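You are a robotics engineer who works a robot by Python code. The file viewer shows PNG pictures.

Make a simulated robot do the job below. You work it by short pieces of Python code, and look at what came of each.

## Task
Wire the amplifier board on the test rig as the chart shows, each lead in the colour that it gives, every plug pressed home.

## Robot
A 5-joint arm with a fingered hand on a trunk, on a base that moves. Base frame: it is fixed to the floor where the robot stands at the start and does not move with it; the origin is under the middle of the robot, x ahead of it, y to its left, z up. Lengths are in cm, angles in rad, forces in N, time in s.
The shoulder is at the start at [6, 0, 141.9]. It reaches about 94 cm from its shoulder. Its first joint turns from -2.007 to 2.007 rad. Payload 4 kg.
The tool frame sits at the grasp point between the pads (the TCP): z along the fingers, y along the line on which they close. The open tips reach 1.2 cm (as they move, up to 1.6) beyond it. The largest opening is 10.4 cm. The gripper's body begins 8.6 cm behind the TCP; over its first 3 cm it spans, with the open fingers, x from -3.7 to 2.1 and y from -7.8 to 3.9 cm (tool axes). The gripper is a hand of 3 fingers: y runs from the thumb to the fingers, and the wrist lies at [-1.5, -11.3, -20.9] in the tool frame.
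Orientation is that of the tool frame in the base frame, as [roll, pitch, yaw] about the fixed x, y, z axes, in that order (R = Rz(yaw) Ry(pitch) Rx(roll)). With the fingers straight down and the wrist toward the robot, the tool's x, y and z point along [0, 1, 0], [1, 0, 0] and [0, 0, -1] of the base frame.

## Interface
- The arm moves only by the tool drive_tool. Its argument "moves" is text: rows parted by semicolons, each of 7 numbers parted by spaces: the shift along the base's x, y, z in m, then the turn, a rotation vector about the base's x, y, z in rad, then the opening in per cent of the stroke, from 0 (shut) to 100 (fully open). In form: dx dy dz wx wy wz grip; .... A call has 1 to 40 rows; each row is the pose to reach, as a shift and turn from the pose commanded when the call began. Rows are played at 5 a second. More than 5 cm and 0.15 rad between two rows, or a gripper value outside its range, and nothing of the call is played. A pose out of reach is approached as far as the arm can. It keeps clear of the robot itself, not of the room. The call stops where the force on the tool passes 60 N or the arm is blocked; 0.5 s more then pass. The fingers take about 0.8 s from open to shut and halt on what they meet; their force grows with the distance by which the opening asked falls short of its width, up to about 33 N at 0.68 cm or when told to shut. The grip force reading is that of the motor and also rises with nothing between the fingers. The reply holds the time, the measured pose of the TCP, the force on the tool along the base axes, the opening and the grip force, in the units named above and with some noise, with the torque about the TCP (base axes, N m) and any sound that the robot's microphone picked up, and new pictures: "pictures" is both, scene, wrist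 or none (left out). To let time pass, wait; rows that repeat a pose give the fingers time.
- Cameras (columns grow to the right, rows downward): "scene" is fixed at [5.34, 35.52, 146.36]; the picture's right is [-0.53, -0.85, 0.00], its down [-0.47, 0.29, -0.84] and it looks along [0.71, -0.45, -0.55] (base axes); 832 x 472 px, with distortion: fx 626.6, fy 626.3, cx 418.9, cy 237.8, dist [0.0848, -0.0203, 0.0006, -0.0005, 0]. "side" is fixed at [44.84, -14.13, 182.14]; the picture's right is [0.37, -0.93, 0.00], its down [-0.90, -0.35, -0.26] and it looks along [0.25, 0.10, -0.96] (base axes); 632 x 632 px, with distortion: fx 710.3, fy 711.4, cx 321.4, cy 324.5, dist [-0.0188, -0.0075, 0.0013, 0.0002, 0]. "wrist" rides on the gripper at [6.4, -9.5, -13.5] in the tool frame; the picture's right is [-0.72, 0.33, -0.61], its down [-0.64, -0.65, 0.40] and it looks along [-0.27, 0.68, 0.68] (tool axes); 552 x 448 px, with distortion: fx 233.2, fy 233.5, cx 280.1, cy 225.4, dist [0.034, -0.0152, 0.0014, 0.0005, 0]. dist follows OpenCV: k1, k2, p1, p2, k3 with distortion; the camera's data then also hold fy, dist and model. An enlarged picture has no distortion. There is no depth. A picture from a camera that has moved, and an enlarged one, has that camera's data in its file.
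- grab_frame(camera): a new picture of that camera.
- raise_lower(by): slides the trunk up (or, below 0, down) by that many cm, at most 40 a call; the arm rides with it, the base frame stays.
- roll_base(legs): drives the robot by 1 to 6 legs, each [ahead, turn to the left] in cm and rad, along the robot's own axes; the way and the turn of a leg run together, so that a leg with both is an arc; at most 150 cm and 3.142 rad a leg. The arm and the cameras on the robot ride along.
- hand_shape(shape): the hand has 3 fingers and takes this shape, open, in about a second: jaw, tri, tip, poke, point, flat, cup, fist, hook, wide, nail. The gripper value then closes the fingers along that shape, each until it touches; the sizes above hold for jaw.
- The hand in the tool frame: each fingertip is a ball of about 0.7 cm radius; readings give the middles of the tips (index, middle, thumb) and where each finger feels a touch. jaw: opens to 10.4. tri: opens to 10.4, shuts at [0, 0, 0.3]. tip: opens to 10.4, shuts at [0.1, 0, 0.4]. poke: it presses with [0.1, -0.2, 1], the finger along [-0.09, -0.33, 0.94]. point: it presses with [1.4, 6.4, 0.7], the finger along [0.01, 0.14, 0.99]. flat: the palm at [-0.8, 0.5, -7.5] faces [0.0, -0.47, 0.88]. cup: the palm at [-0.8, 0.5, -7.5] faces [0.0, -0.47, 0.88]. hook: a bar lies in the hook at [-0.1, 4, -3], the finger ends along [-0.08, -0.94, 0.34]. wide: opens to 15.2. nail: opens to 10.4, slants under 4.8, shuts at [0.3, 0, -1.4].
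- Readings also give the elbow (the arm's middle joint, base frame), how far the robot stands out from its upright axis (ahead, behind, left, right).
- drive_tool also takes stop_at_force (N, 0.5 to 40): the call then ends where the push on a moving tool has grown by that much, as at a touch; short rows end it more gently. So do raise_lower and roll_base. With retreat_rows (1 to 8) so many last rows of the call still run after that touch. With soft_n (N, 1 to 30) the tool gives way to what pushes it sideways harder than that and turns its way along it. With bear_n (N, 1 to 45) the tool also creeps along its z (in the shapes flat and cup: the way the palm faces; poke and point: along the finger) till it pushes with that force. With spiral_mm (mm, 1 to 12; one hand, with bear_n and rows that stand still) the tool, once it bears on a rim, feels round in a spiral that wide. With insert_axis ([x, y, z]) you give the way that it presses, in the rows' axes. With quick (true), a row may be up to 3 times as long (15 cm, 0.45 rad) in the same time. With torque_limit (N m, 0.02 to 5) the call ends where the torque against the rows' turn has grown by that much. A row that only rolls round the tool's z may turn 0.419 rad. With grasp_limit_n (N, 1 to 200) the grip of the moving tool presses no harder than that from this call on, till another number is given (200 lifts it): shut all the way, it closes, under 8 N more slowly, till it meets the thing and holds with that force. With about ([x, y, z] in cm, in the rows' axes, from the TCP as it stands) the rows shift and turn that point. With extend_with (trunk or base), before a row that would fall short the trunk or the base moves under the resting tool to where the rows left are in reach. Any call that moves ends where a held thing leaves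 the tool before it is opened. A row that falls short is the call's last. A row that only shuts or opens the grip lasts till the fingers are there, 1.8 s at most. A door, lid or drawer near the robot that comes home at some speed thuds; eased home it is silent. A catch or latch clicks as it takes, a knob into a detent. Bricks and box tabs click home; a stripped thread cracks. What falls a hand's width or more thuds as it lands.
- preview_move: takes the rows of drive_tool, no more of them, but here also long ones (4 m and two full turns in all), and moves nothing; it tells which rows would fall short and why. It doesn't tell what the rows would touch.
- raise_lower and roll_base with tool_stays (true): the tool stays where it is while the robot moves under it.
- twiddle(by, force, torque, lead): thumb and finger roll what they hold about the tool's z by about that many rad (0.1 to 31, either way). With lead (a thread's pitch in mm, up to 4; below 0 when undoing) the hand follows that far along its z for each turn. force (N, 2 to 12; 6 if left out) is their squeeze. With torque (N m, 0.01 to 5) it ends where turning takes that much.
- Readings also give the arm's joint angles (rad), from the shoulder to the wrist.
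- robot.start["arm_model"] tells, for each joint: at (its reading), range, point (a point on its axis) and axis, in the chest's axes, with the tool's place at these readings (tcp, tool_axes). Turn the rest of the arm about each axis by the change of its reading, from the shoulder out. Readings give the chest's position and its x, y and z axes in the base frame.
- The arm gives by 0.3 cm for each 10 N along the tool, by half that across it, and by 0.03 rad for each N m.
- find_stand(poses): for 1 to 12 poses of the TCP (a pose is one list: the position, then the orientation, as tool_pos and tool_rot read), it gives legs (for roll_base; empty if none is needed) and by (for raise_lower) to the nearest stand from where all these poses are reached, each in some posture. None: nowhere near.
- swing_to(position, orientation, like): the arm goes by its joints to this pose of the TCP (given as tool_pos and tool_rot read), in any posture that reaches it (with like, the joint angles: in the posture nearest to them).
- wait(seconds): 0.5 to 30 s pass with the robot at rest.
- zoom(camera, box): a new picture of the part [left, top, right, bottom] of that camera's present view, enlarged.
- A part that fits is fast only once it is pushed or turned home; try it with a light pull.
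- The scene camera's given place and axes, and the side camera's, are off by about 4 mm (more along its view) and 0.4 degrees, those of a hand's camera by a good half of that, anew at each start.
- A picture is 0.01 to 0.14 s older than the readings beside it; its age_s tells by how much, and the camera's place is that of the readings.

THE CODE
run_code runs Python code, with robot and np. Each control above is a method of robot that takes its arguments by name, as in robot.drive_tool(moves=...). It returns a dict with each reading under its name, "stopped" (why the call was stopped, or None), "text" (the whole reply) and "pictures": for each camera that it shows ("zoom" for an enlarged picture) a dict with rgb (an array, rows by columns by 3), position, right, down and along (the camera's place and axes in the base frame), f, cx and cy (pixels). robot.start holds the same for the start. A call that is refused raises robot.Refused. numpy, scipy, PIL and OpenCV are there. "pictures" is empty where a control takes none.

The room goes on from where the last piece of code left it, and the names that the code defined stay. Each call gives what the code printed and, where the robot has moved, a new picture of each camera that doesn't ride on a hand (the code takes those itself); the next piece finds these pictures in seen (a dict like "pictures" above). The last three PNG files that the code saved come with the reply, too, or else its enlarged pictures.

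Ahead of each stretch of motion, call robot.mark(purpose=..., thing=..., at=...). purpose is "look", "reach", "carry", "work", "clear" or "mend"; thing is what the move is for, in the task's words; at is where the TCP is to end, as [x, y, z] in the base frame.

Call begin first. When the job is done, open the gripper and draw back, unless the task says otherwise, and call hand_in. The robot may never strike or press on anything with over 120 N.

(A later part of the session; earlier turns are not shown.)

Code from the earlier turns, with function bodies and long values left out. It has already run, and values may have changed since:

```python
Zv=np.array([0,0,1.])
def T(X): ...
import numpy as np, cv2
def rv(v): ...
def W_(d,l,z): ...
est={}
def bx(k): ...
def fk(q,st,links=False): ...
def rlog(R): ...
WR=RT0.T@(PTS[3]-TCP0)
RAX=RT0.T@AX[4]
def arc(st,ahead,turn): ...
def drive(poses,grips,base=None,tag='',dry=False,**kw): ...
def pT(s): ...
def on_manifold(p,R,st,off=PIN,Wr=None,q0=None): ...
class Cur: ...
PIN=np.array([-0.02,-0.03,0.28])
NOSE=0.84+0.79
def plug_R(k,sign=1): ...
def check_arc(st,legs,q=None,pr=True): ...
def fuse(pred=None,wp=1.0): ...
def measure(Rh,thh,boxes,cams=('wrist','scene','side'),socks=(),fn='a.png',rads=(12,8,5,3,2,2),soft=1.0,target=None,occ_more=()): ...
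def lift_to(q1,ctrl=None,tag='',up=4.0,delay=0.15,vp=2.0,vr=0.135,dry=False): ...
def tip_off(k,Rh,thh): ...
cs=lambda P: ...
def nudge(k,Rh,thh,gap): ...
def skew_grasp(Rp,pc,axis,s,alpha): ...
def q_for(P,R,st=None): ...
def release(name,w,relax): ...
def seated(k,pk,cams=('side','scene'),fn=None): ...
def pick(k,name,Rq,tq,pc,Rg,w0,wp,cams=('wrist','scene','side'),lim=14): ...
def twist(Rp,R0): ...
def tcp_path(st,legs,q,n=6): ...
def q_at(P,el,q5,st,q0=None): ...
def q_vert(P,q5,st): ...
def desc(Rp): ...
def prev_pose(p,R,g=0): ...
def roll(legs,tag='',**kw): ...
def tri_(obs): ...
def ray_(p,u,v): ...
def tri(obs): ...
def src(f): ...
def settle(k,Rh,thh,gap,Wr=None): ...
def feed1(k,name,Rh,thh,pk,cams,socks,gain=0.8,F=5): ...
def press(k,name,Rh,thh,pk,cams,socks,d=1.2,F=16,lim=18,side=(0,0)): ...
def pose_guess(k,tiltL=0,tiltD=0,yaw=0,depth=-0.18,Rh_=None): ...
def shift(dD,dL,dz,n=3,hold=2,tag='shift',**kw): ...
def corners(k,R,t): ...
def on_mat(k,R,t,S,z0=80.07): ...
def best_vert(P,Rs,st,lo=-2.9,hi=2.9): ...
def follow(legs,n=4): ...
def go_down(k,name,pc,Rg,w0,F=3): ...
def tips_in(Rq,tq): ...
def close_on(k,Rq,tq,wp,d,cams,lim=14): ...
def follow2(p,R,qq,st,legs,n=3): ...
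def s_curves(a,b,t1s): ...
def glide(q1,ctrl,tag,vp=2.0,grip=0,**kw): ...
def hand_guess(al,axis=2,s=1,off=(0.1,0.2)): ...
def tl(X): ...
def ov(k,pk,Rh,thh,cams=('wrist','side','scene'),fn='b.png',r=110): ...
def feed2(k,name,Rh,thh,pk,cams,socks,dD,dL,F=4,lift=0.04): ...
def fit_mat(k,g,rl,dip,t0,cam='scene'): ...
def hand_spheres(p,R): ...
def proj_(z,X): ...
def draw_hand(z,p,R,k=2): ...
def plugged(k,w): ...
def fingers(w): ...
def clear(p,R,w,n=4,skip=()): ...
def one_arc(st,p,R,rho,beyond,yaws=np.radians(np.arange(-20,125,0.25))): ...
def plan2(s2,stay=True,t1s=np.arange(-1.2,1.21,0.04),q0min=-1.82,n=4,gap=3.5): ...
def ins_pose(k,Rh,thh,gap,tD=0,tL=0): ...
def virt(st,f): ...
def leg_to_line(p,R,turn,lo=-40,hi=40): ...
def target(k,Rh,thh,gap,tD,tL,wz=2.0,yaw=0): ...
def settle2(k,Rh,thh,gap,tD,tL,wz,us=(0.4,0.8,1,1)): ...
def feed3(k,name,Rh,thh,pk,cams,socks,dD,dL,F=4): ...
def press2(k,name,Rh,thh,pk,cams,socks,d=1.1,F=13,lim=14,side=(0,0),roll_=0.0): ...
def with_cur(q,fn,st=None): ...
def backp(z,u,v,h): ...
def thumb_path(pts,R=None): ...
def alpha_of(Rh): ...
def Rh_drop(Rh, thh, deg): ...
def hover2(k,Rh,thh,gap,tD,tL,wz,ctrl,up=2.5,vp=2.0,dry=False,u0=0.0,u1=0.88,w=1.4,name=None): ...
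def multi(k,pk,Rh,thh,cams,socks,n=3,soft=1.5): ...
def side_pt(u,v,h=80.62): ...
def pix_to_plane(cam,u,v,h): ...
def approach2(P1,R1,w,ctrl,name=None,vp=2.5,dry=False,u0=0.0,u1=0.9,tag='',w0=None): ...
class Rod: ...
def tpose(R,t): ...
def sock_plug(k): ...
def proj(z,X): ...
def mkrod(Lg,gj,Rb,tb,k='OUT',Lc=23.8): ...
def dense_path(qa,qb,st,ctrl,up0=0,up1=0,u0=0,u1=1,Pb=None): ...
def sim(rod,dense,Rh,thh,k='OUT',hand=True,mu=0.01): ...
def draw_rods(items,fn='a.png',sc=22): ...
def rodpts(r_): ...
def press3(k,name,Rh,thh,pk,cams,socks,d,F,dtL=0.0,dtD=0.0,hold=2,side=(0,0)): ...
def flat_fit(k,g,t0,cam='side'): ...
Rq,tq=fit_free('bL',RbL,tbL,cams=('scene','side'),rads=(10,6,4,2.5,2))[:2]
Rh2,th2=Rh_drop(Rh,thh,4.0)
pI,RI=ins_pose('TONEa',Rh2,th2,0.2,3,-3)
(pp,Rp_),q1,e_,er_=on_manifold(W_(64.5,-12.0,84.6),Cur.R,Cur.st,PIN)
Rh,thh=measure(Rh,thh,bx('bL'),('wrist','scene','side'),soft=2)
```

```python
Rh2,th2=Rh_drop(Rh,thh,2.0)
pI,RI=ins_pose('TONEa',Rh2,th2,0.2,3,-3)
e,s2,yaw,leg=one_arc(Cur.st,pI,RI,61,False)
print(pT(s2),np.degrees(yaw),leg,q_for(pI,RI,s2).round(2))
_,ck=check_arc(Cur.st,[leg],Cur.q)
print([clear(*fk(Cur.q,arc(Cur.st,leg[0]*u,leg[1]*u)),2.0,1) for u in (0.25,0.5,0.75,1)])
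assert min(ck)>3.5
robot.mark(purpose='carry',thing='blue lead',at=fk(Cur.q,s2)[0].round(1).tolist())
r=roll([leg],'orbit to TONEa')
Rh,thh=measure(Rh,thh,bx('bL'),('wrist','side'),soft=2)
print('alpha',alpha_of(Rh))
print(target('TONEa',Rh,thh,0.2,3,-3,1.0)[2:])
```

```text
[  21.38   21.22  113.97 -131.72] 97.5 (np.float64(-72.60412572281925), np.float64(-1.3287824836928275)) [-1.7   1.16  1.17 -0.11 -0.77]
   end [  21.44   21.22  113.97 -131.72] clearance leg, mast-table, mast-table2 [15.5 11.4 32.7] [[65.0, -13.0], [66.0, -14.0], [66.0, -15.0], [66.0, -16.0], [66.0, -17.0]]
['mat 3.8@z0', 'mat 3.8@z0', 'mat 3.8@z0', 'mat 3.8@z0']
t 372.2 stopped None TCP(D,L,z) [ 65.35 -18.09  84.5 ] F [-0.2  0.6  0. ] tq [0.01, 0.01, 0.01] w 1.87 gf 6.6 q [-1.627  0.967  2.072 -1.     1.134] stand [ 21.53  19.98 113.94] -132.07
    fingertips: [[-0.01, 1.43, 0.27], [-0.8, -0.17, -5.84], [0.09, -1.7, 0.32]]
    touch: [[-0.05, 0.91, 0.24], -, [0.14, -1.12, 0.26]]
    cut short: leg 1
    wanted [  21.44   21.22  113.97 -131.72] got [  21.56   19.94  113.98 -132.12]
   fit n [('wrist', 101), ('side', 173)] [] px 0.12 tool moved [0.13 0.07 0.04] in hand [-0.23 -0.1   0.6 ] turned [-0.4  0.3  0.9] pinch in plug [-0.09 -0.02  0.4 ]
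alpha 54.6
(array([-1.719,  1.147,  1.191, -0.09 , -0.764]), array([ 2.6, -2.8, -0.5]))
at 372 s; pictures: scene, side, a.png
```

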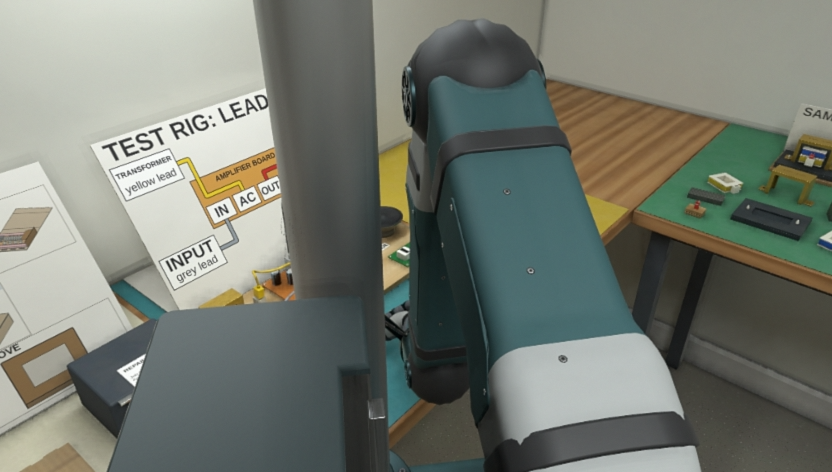

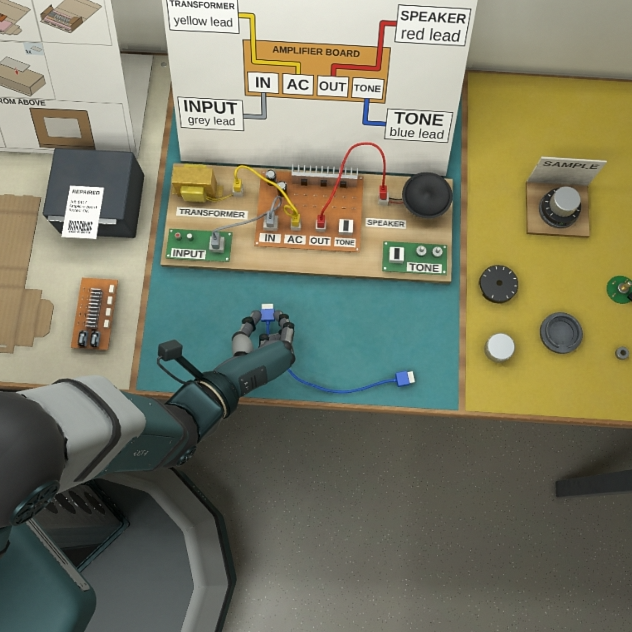

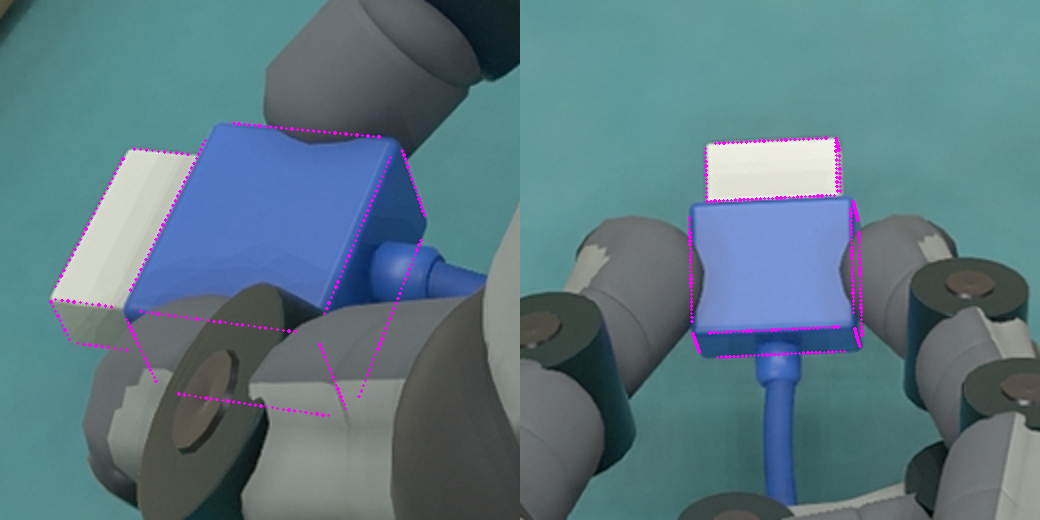

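```python
ctrl=[W_(67,-22,86.2),W_(73,-29,87.5)]
ps=hover2('TONEa',Rh,thh,0.7,3,-3,1.0,ctrl,up=1.8,dry=True,w=2.0)
r=hover2('TONEa',Rh,thh,0.7,3,-3,1.0,ctrl,up=1.8,name='blue lead')
fuse()
Rh,thh=measure(Rh,thh,bx('bL'),('wrist','side'),socks=('TONEa','TONE'),soft=2,target='TONEa',fn=None)
Rh,thh=multi('TONEa','bL',Rh,thh,('wrist','side'),('TONEa','TONE'),2,soft=2)
for wz in (2,1):
    print(wz,target('TONEa',Rh,thh,0.2,3,-3,wz)[2:])
ov('TONEa','bL',Rh,thh,cams=('wrist','side'),r=140)
```

```text
21 turn [ 2.6 -2.8 -0.5] [-1.72  1.14  1.2  -0.09 -0.76]
[ 65.6 -18.4  84.7] tip [ 67.5 -18.1  84.1] nose [ 0.99  0.1  -0.01] mat 3.8@z0 rig 7.6@z0
[ 66.  -19.2  85.1] tip [ 67.9 -18.9  84.4] nose [ 0.99  0.11 -0.03] mat 4.1@z0 rig 7.4@z0
[ 66.7 -20.5  85.5] tip [ 68.6 -20.1  84.8] nose [ 0.98  0.14 -0.11] mat 4.5@z0 rig 7.0@z0
[ 67.4 -21.5  85.9] tip [ 69.2 -21.1  84.9] nose [ 0.96  0.19 -0.2 ] mat 4.7@z0 rig 6.5@z0
[ 68.1 -22.3  86.1] tip [ 69.8 -21.9  85. ] nose [ 0.93  0.23 -0.3 ] mat 4.8@z0 rig 6.2@z0
[ 68.8 -22.9  86.3] tip [ 70.3 -22.5  85. ] nose [ 0.88  0.26 -0.39] mat 4.9@z0 rig 5.9@z0
[ 69.4 -23.5  86.5] tip [ 70.8 -23.1  85. ] nose [ 0.83  0.29 -0.48] mat 5.0@z0 rig 5.6@z0
[ 70.  -24.   86.6] tip [ 71.3 -23.6  85. ] nose [ 0.76  0.31 -0.57] mat 5.1@z0 rig 5.4@z0
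[ 70.6 -24.5  86.7] tip [ 71.7 -24.1  85. ] nose [ 0.69  0.31 -0.65] mat 5.2@z0 rig 5.3@z0
[ 71.3 -24.9  86.8] tip [ 72.2 -24.6  85. ] nose [ 0.61  0.31 -0.73] rig 5.1@z0 mat 5.3@z0
[ 71.9 -25.4  86.9] tip [ 72.7 -25.1  85. ] nose [ 0.53  0.3  -0.79] rig 4.9@z0 mat 5.4@z0
[ 72.6 -25.8  87. ] tip [ 73.3 -25.6  85. ] nose [ 0.45  0.28 -0.85] rig 4.7@z0 mat 5.5@z0
[ 73.4 -26.2  87. ] tip [ 73.8 -26.1  85. ] nose [ 0.36  0.25 -0.9 ] rig 4.6@z0 pOUT 5.4@z0
[ 74.2 -26.6  87.1] tip [ 74.5 -26.6  85. ] nose [ 0.28  0.21 -0.94] rig 4.5@z0 pOUT 4.7@z0
[ 75.1 -27.   87.1] tip [ 75.3 -27.1  85.1] nose [ 0.2   0.16 -0.97] rOUT 3.9@z-1 pOUT 4.0@z0
[ 76.3 -27.4  87.1] tip [ 76.4 -27.7  85. ] nose [ 0.12  0.1  -0.99] rOUT 3.1@z-1 pOUT 3.3@z0
[ 78.1 -27.8  86.9] tip [ 78.1 -28.3  84.9] nose [ 0.06  0.05 -1.  ] rOUT 2.4@z-2 pOUT 2.7@z0
[ 79.6 -28.   86.6] tip [ 79.6 -28.5  84.6] nose [ 0.05  0.05 -1.  ] rOUT 2.2@z-2 pOUT 2.7@z-1
[ 80.5 -28.1  86.2] tip [ 80.5 -28.5  84.2] nose [ 0.05  0.05 -1.  ] rOUT 2.2@z-2 sTONEa 2.3@z0
[ 80.7 -28.1  85.8] tip [ 80.7 -28.5  83.8] nose [ 0.05  0.05 -1.  ] sTONEa 1.9@z0 rOUT 2.1@z-2
[ 80.8 -28.1  85.6] tip [ 80.8 -28.5  83.6] nose [ 0.05  0.05 -1.  ] sTONEa 1.7@z0 rOUT 2.1@z-2
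t 376.7 stopped None TCP(D,L,z) [ 80.7  -28.16  85.62] F [ 0.4 -0.7  0.1] tq [-0.02, 0.01, 0.01] w 1.75 gf 5.6 q [-1.719  1.134  1.197 -0.084 -0.759] stand [ 21.71  20.04 113.92] -132.27
    fingertips: [[0.02, 1.46, 0.4], [-0.8, -0.17, -5.84], [0.09, -1.7, 0.32]]
    touch: [[0.0, 0.89, 0.47], -, [0.08, -1.06, 0.28]]
    joints allow a turn about the tool's z of: [0.0, 0.0]
    off aim [-0.03 -0.06  0.02] [ 0.09 -0.11 -0.22]
   fit n [('wrist', 104), ('side', 117)] ['TONEa', 'TONE'] px 0.21 tool moved [-0.17  0.06 -0.03] in hand [-0.2  -0.15  0.63] turned [-0.2  5.1  0.6] pinch in plug [-0.04 -0.09  0.36]
   tip minus socket (D,L,z) [-0.24  0.14  0.66] turn off (about D,L,z) deg [ 7.9 -3.4 -0.9]
tip minus socket (D,L,z) [-0.23  0.14  0.65] turn off (about D,L,z) deg [ 8.  -3.6 -0.7] alpha 49.4
tip minus socket (D,L,z) [-0.23  0.13  0.65] turn off (about D,L,z) deg [ 7.8 -3.7 -0.7] alpha 49.6
2 (array([-1.722,  1.145,  1.214, -0.149, -0.796]), array([ 5.3, -4.4,  0.8]))
1 (array([-1.723,  1.144,  1.217, -0.153, -0.822]), array([ 4.3, -3.8,  1.8]))
at 377 s; pictures: scene, side, b.png
```

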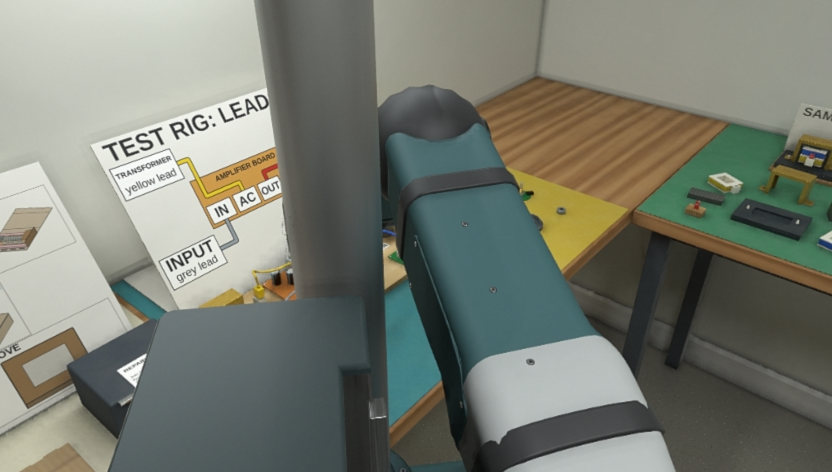

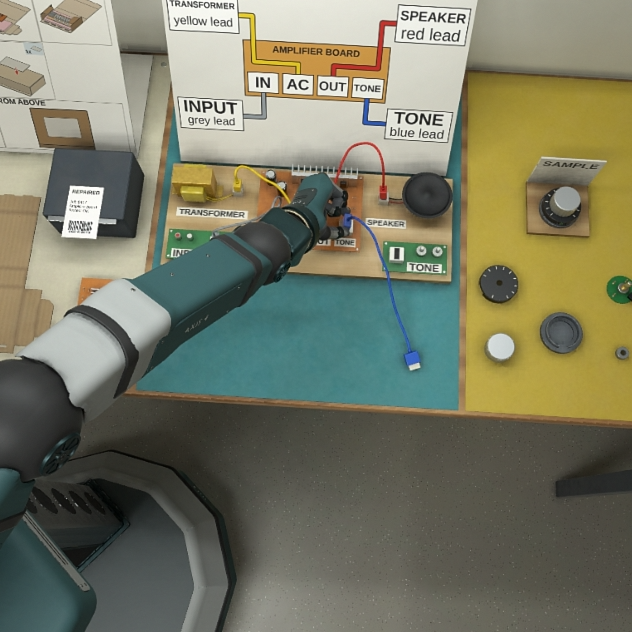

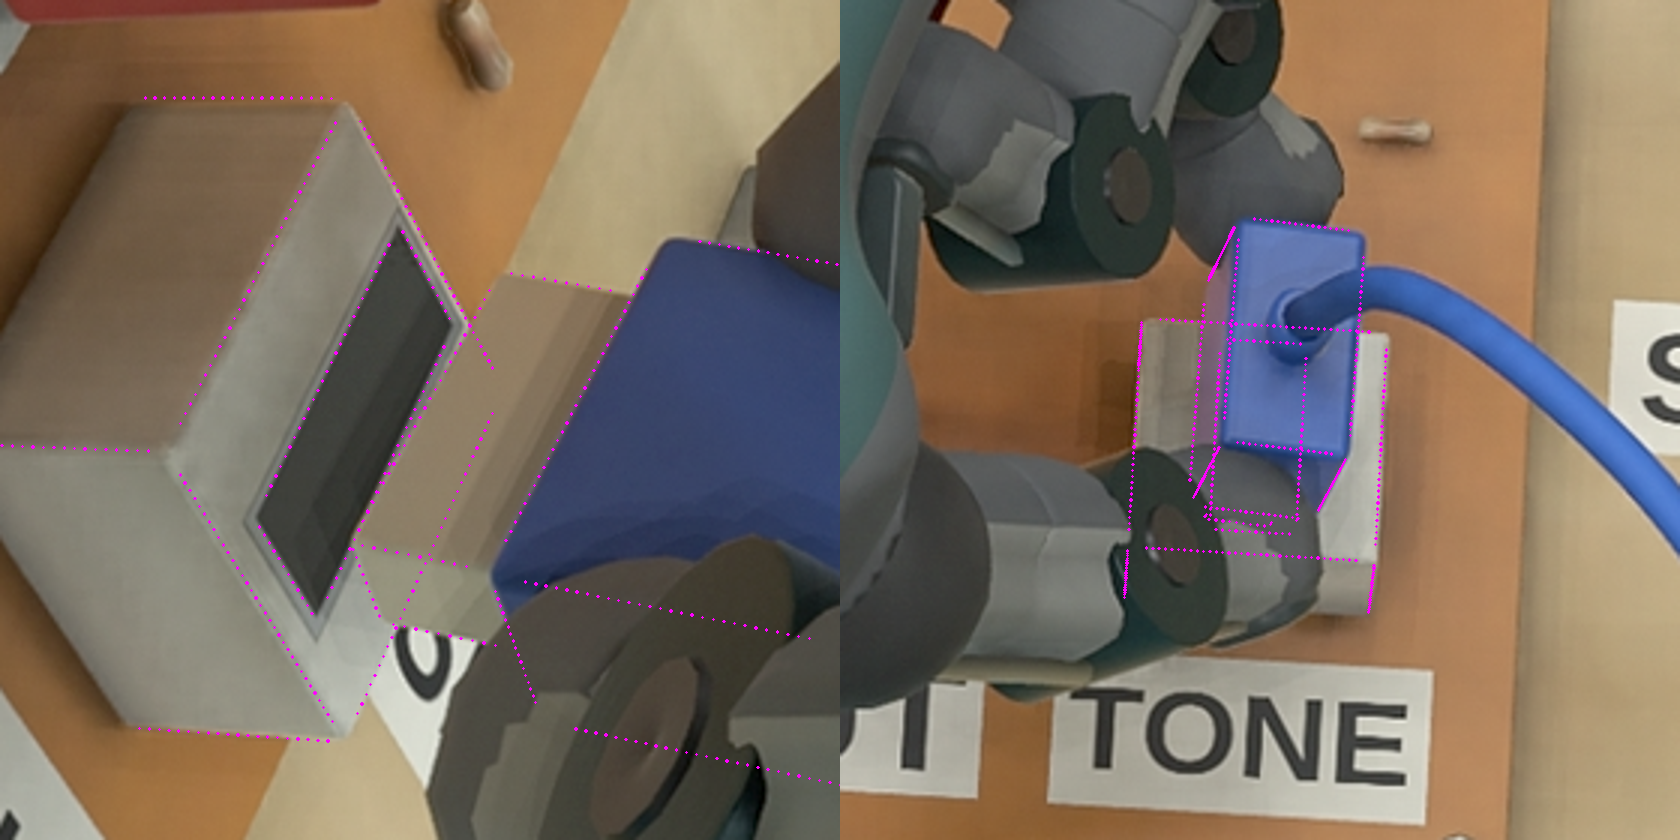

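```python
robot.mark(purpose='carry',thing='blue lead',at=target('TONEa',Rh,thh,0.22,2.5,-3.5,1.0)[0].round(1).tolist())
r=settle2('TONEa',Rh,thh,0.22,2.5,-3.3,1.0)
Rh,thh=measure(Rh,thh,bx('bL'),('wrist','side'),socks=('TONEa','TONE'),soft=1.5,target='TONEa',fn=None)
Rh,thh=multi('TONEa','bL',Rh,thh,('wrist','side'),('TONEa','TONE'),1)
ov('TONEa','bL',Rh,thh,cams=('wrist','side'),r=140)
```

```text
aim turn [ 3.9 -4.1  1.9]
t 377.7 stopped None TCP(D,L,z) [ 80.89 -28.16  85.17] F [-0.2 -0.6 -0.2] tq [-0.01, -0.03, 0.02] w 1.75 gf 6.8 q [-1.724  1.145  1.22  -0.166 -0.826] stand [ 21.73  20.2  113.9 ] -132.41
    fingertips: [[0.02, 1.46, 0.4], [-0.8, -0.17, -5.84], [0.09, -1.7, 0.32]]
    touch: [[-0.05, 0.94, 0.41], -, [0.13, -1.2, 0.34]]
    joints allow a turn about the tool's z of: [0.0, 0.0]
   fit n [('wrist', 103), ('side', 129)] ['TONEa', 'TONE'] px 0.25 tool moved [-0.13  0.02  0.02] in hand [-0.2  -0.14  0.65] turned [0.3 0.8 0.3] pinch in plug [-0.05 -0.07  0.38]
   tip minus socket (D,L,z) [0.08 0.01 0.19] turn off (about D,L,z) deg [ 4.7 -4.1  1.6]
tip minus socket (D,L,z) [0.09 0.01 0.19] turn off (about D,L,z) deg [ 4.9 -4.1  1.5] alpha 48.7
at 378 s; pictures: scene, side, b.png
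```

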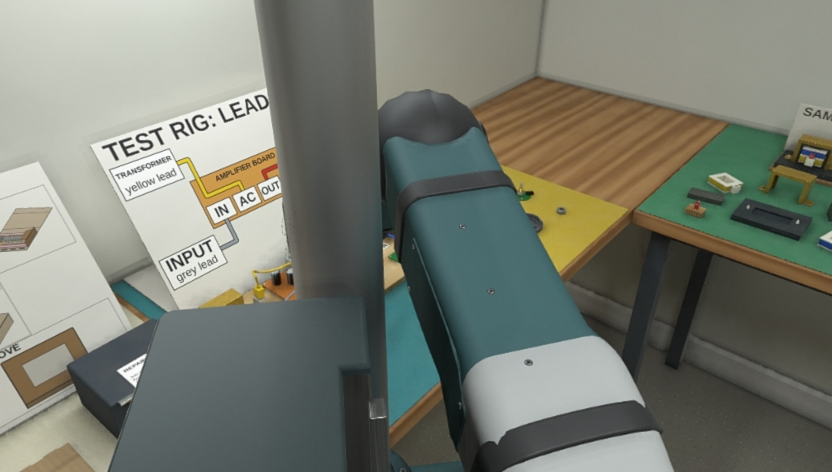

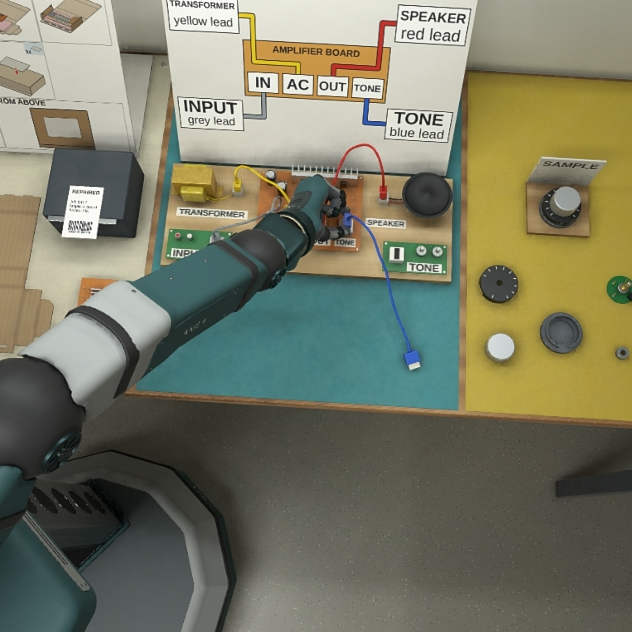

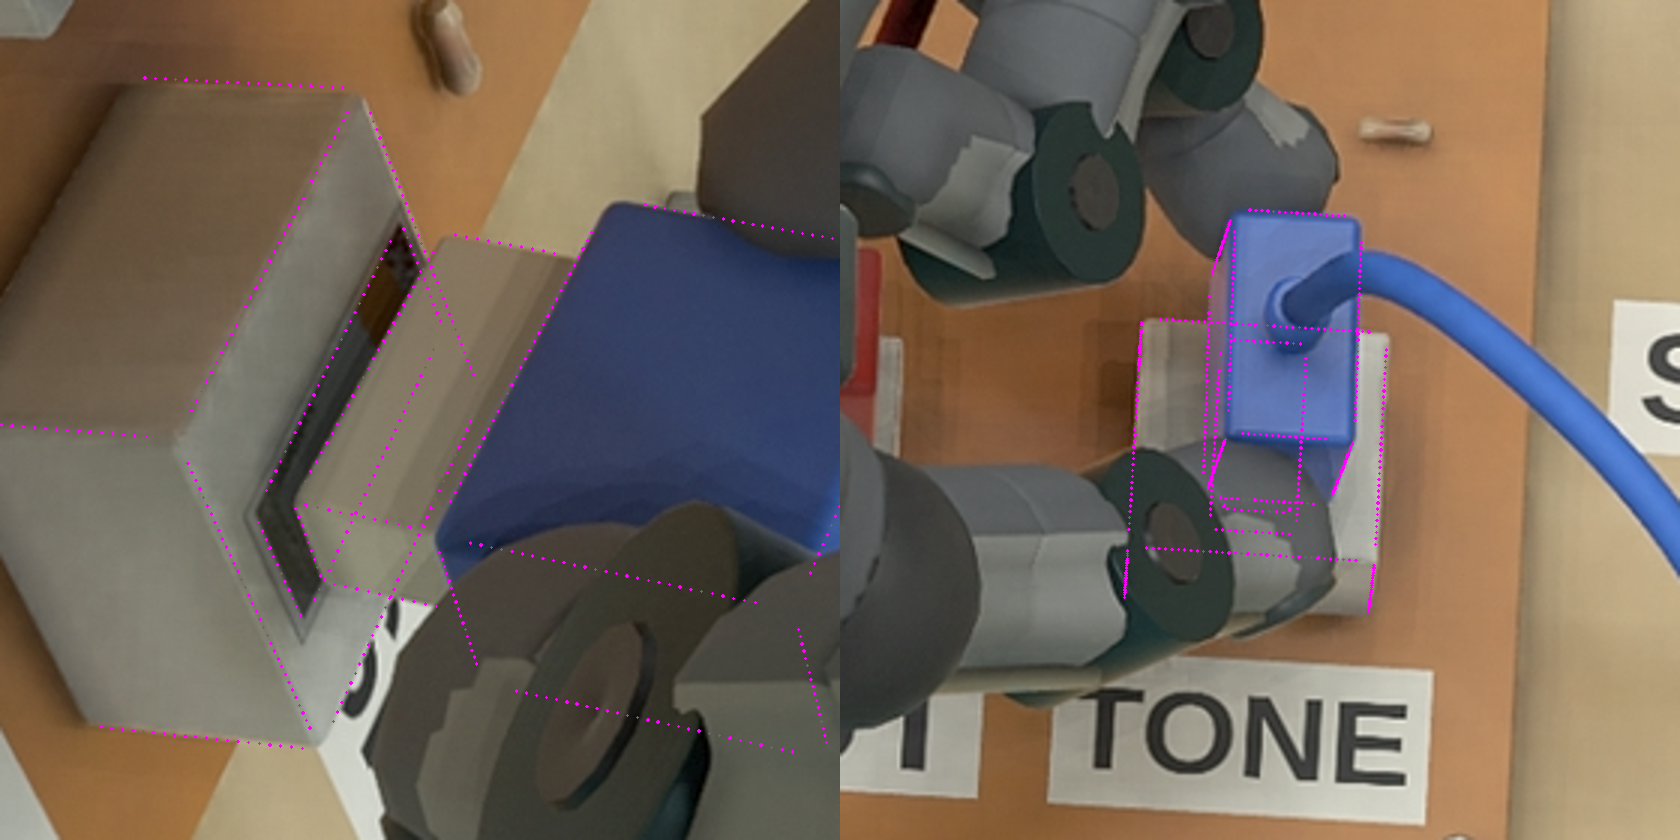

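```python
Rh,thh=feed3('TONEa','blue lead',Rh,thh,'bL',('wrist','side'),('TONEa','TONE'),-0.09,-0.01,F=4)
Rh,thh=multi('TONEa','bL',Rh,thh,('wrist','side'),('TONEa','TONE'),1)
ov('TONEa','bL',Rh,thh,cams=('wrist','side'),r=140)
```

```text
t 380.2 stopped stopped in row 7: the force on the tool changed by as much as was asked; the commanded pose now lies on the row's line, as far along as the tool got TCP(D,L,z) [ 80.67 -28.06  84.91] F [1.5 0.9 1.5] tq [0.01, 0.01, -0.03] w 1.65 gf 12.6 q [-1.723  1.15   1.222 -0.173 -0.824] stand [ 21.54  20.17 114.  ] -132.29
    fingertips: [[0.09, 1.35, 0.35], [-0.8, -0.17, -5.84], [-0.01, -1.56, 0.15]]
    touch: [[0.16, 0.97, 0.39], -, [-0.05, -1.0, 0.32]]
    joints allow a turn about the tool's z of: [0.0, 0.0]
    stopped in row 7: the force on the tool changed by as much as was asked; the commanded pose now lies on the row's line, as far along as the tool got
   fit n [('wrist', 56), ('side', 111)] ['TONEa', 'TONE'] px 0.26 tool moved [-0.03  0.04 -0.15] in hand [-0.24 -0.02  0.62] turned [ 2.5 -5.5 -2.1] pinch in plug [-0.13  0.05  0.44]
   tip minus socket (D,L,z) [-0.02 -0.17 -0.11] turn off (about D,L,z) deg [-0.8 -1.   1.4]
tip minus socket (D,L,z) [ 0.03 -0.18 -0.13] turn off (about D,L,z) deg [-1.1 -2.1  2. ] alpha 54.5
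at 380 s; pictures: scene, side, a.png, b.png
```

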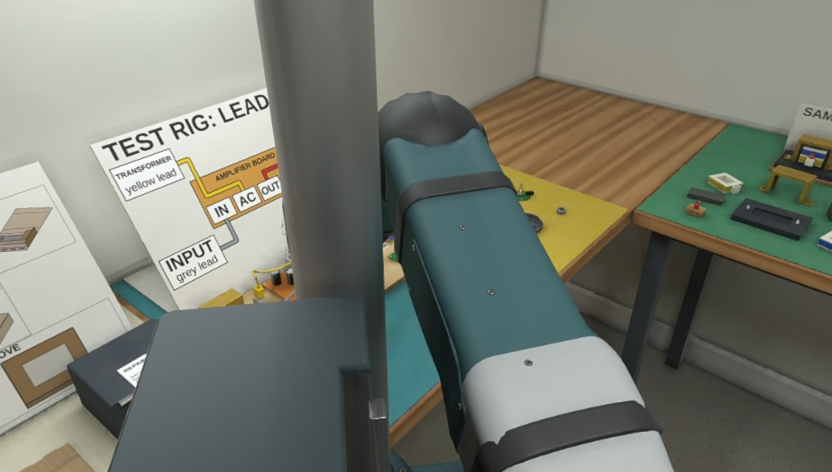

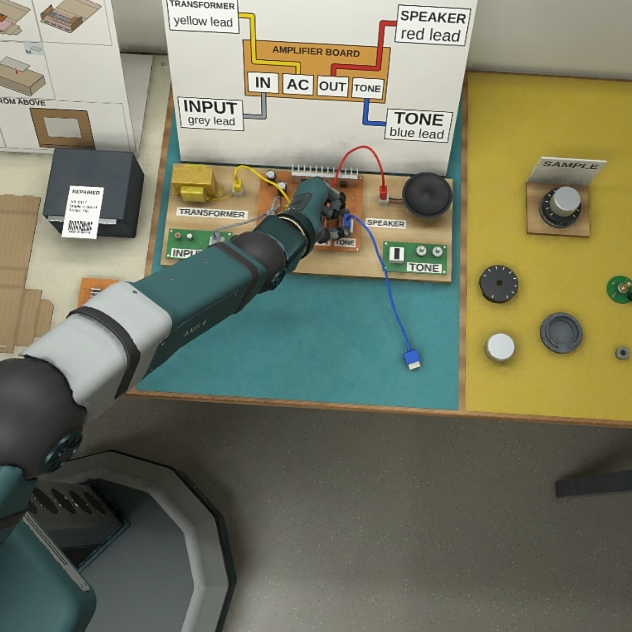

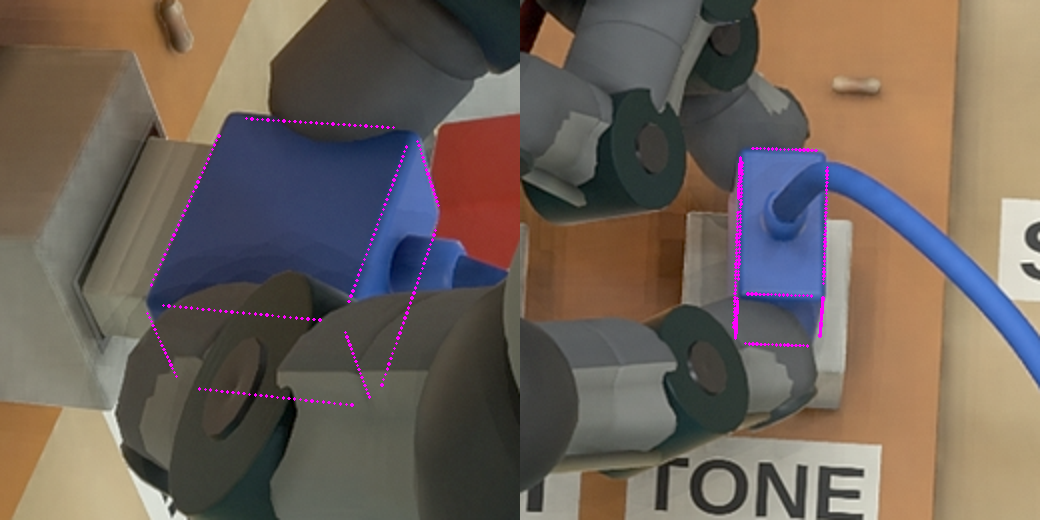

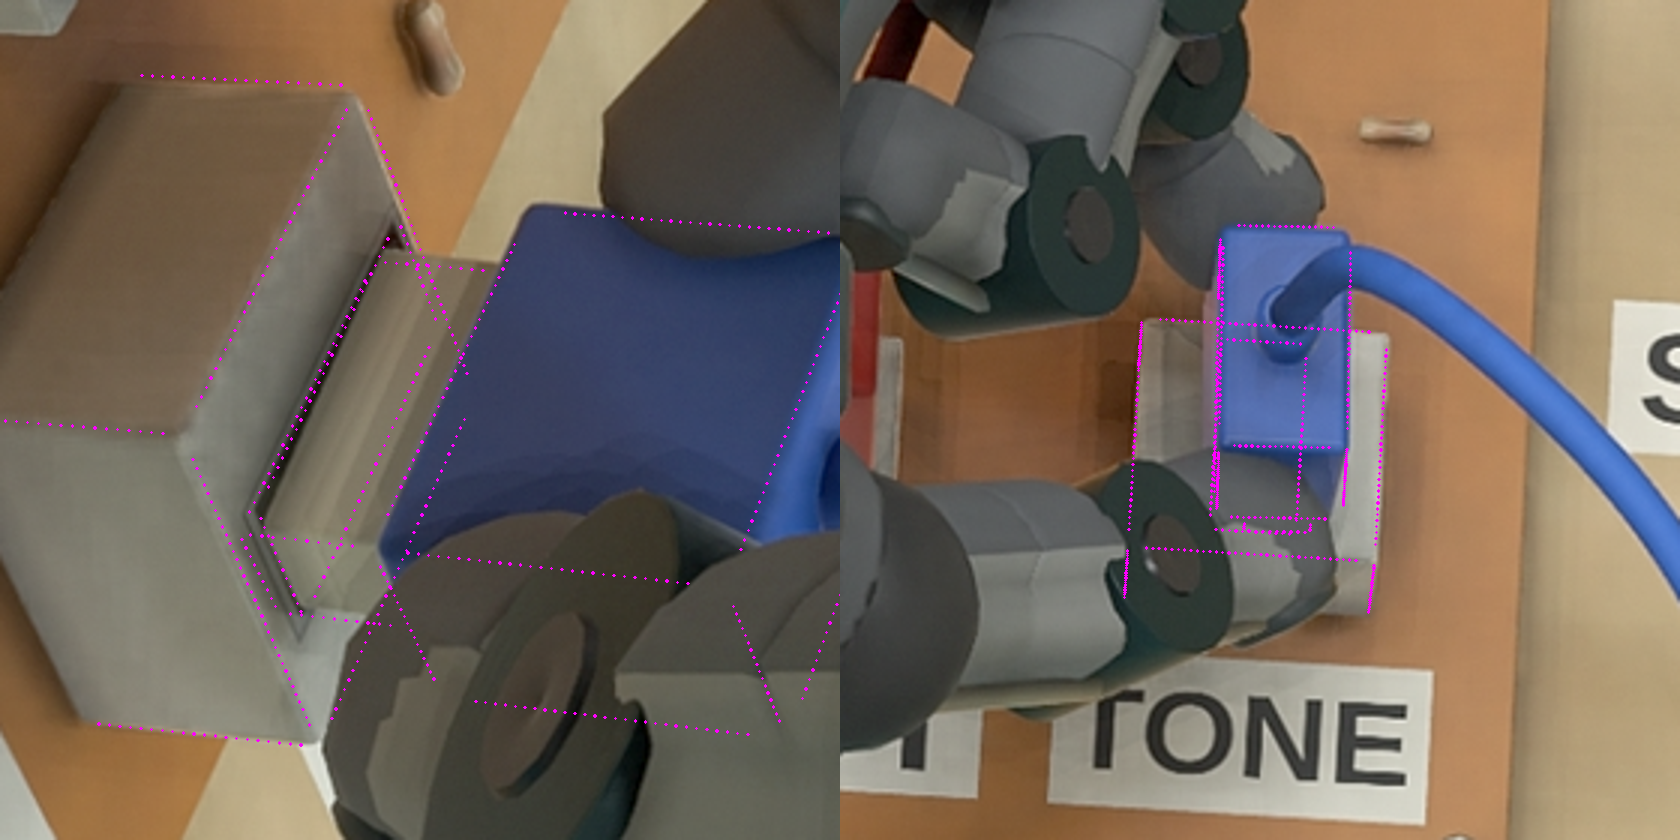

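```python
def seed(k,Rh,depth,turn,off=(0,0)):
    R0=plug_R(k); Rp=Cur.R@Rh
    if R0[:,1]@Rp[:,1]<0: R0=R0@np.diag([1,-1,-1])
    R=rv(W_(*np.radians(turn)))@R0; t=est[k][:3]+W_(off[0],off[1],depth)-R[:,0]*NOSE
    return Cur.R.T@R, Cur.R.T@(t-Cur.p)
Rh,thh=seed('TONEa',Rh,-0.12,(4.5,-3,3))
Rh,thh=measure(Rh,thh,bx('bL')[:1],('wrist','side'),socks=('TONEa','TONE'),soft=1.0,target='TONEa',rads=(6,4,3,2,2),fn=None)
Rh,thh=multi('TONEa','bL',Rh,thh,('wrist','side'),('TONEa','TONE'),2)
ov('TONEa','bL',Rh,thh,cams=('wrist','side'),r=140)
```

```text
fit n [('wrist', 56), ('side', 107)] ['TONEa', 'TONE'] px 0.24 tool moved [ 0.01 -0.02 -0.01] in hand [-0.24 -0.01  0.63] turned [ 2.2 -5.6 -0.6] pinch in plug [-0.14  0.05  0.45]
   tip minus socket (D,L,z) [-0.01 -0.17 -0.13] turn off (about D,L,z) deg [-1.1 -1.   1.8]
tip minus socket (D,L,z) [ 0.03 -0.18 -0.13] turn off (about D,L,z) deg [-1.1 -2.2  2. ] alpha 54.4
tip minus socket (D,L,z) [ 0.07 -0.18 -0.13] turn off (about D,L,z) deg [-1.4 -3.2  2.3] alpha 54.7
at 380 s; pictures: b.png
```

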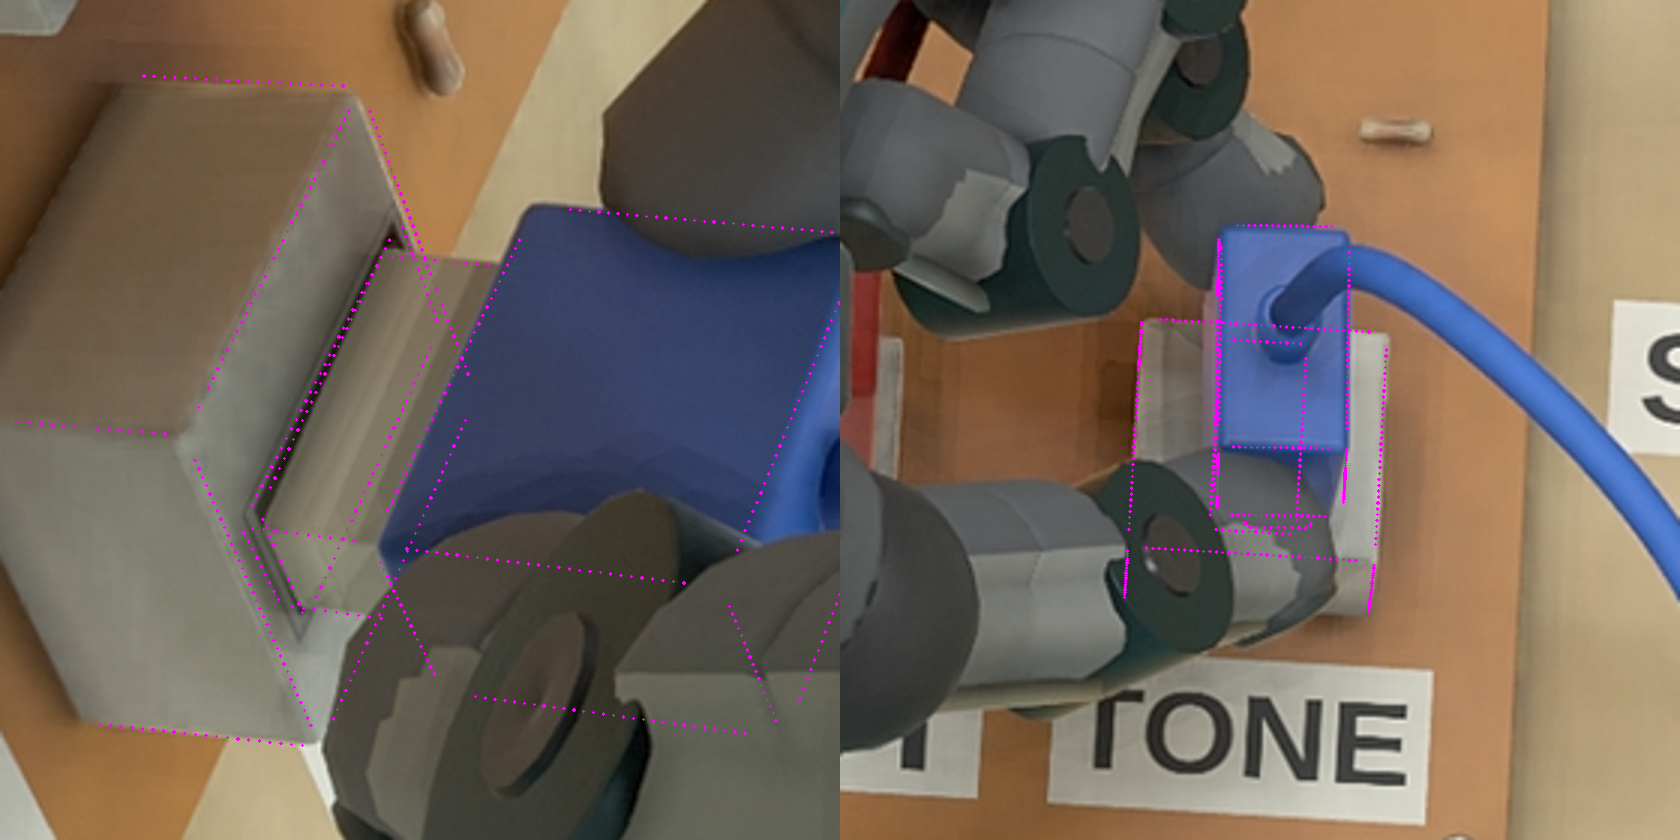

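```python
for cams in (('wrist',),('wrist','side')):
    Rh,thh=seed('TONEa',Rh,-0.12,(4.0,-2.5,2.5))
    Rh,thh=measure(Rh,thh,bx('bL'),cams,socks=('TONEa','TONE'),soft=0.7,target='TONEa',rads=(4,2.5,2,2,1.5),fn=None)
ov('TONEa','bL',Rh,thh,cams=('wrist','side'),r=140)
```

```text
fit n [('wrist', 97)] ['TONEa', 'TONE'] px 0.19 tool moved [-0.01  0.01  0.01] in hand [-0.24  0.02  0.64] turned [-1.6 -4.9 -2. ] pinch in plug [-0.14  0.06  0.46]
   tip minus socket (D,L,z) [ 0.05 -0.13 -0.11] turn off (about D,L,z) deg [-1.  -2.6  4.8]
   fit n [('wrist', 101), ('side', 112)] ['TONEa', 'TONE'] px 0.21 tool moved [ 0.01 -0.01 -0.  ] in hand [-0.23 -0.01  0.61] turned [ 1.1 -0.9 -1.2] pinch in plug [-0.1   0.04  0.43]
   tip minus socket (D,L,z) [-0.04 -0.   -0.1 ] turn off (about D,L,z) deg [ 3.  -0.9  2.7]
at 380 s; pictures: b.png
```

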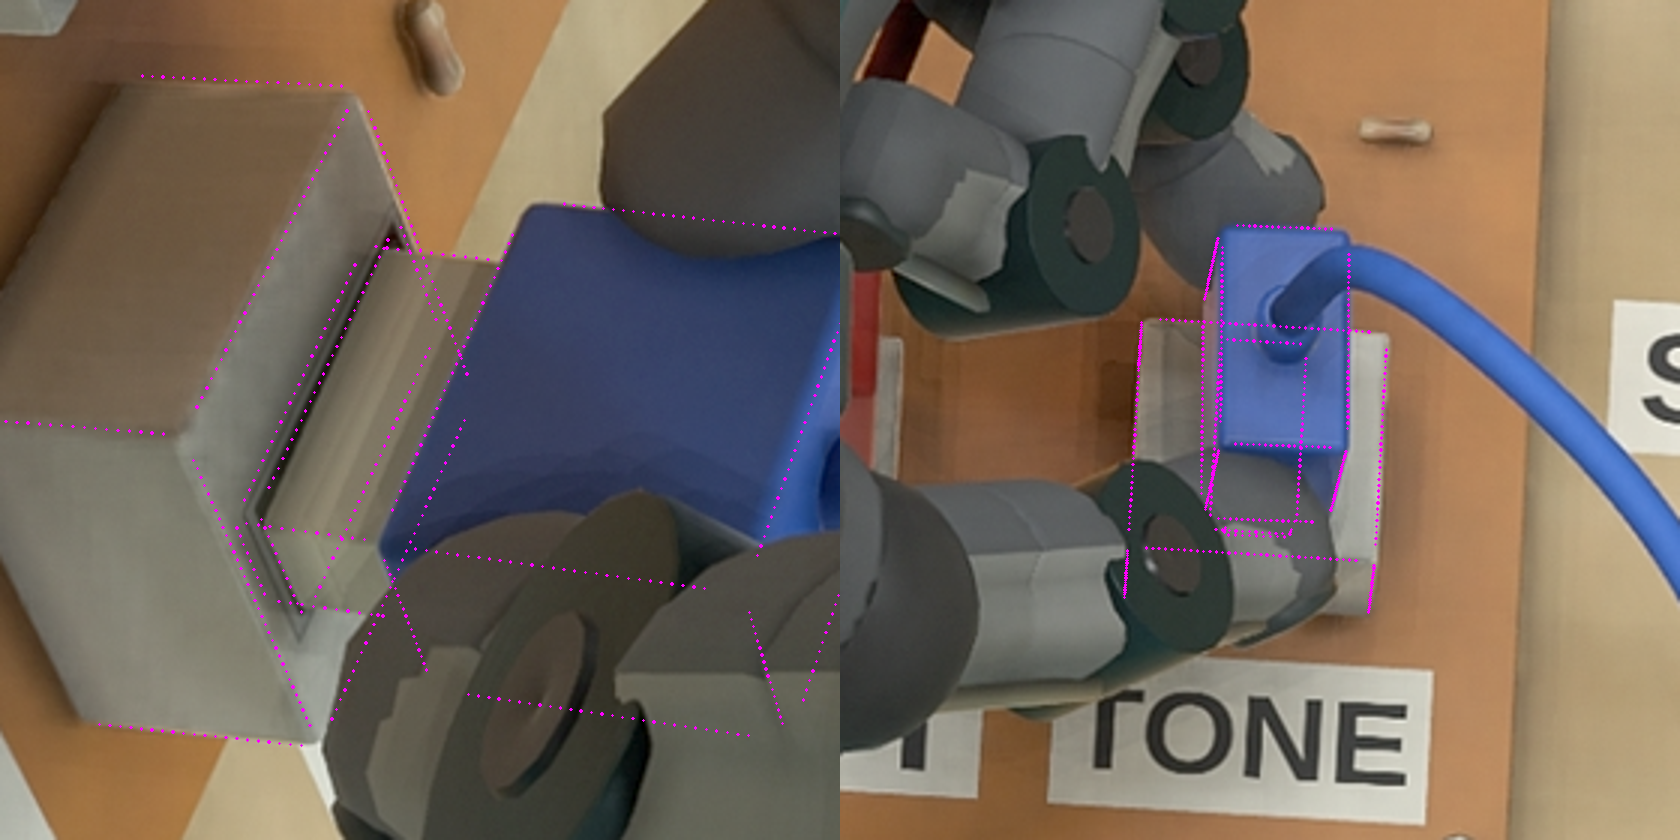

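```python
def press4(k,name,Rh,thh,d,F,dtL=0.0,dtD=0.0,hold=2,side=(0,0)):
    b=(Cur.p.copy(),Cur.R.copy())
    tip=b[0]+b[1]@(thh+Rh[:,0]*NOSE)
    ax=b[1]@RAX; pit=np.cross(Zv,ax); pit/=np.linalg.norm(pit)
    A=np.array([T(ax)[:2],T(pit)[:2]]).T; c=np.linalg.solve(A,np.radians([dtD,dtL])); w=c[0]*ax+c[1]*pit
    n=max(2,int(np.ceil(d/0.19))); xs=list(np.arange(1,n+1)*d/n)+[d]*hold
    poses=[]
    for x in xs:
        u=min(1,x/(0.85*d)); Q=rv(w*u)
        poses.append((tip+Q@(b[0]-tip)+W_(side[0]*u,side[1]*u,-x),Q@b[1]))
    robot.mark(purpose='work',thing=name,at=(b[0]-[0,0,0.6]).round(1).tolist())
    r=drive(poses,0,b,'press '+k,stop_at_force=F)
    fuse(); return r
def inslot(k,pk,Rh,depth,turn,socks):
    Rh,thh=seed(k,Rh,depth,turn)
    # first only the hand's own place, from the sockets
    Rh,thh=measure(Rh,thh,bx(pk)[:1],('wrist','side'),socks=socks,soft=1.0,target=k,fn=None)
    o=tip_off(k,Rh,thh); R0=plug_R(k); Rp=Cur.R@Rh
    if R0[:,1]@Rp[:,1]<0: R0=R0@np.diag([1,-1,-1])
    tn=np.degrees(T(rlog(Rp@R0.T)))
    if abs(o[1])>0.07 or abs(o[0])>0.08:
        tn=tn+np.degrees([-o[1]/2.45,o[0]/2.45,0])
        Rh,thh=seed(k,Rh,o[2],tn)
        Rh,thh=measure(Rh,thh,bx(pk)[:1],('wrist','side'),socks=socks,soft=0.7,target=k,fn=None,rads=(4,2.5,2,2,1.5))
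    ov(k,pk,Rh,thh,cams=('wrist','side'),r=140)
    return Rh,thh
r=press4('TONEa','blue lead',Rh,thh,0.58,8,dtL=-4.0,hold=1)
Rh,thh=inslot('TONEa','bL',Rh,-0.17,(3,-2,1.5),('TONEa','TONE'))
```

```text
t 381.4 stopped None TCP(D,L,z) [ 80.76 -28.08  84.55] F [-1.   1.4  8.1] tq [-0.01, 0.02, -0.04] w 1.58 gf 14.2 q [-1.721  1.155  1.26  -0.272 -0.784] stand [ 21.63  20.01 114.03] -132.19
    fingertips: [[0.0, 1.4, 0.41], [-0.8, -0.17, -5.84], [-0.03, -1.49, 0.25]]
    touch: [[0.04, 0.98, 0.35], -, [-0.17, -1.01, 0.35]]
    joints allow a turn about the tool's z of: [0.0, 0.0]
   fit n [('wrist', 54), ('side', 117)] ['TONEa', 'TONE'] px 0.24 tool moved [-0.04  0.08 -0.02] in hand [-0.36 -0.01  0.56] turned [-1.8 -3.5  2.3] pinch in plug [ 0.02 -0.02  0.41]
   tip minus socket (D,L,z) [ 0.04 -0.11 -0.24] turn off (about D,L,z) deg [-0.3 -4.9  0.3]
   fit n [('wrist', 54), ('side', 117)] ['TONEa', 'TONE'] px 0.17 tool moved [-0.01  0.02  0.01] in hand [-0.35 -0.01  0.55] turned [-1.2  0.1 -0.2] pinch in plug [ 0.04 -0.03  0.39]
   tip minus socket (D,L,z) [ 0.03 -0.   -0.23] turn off (about D,L,z) deg [ 2.2 -4.9  1.3]
at 381 s; pictures: scene, side, b.png
```

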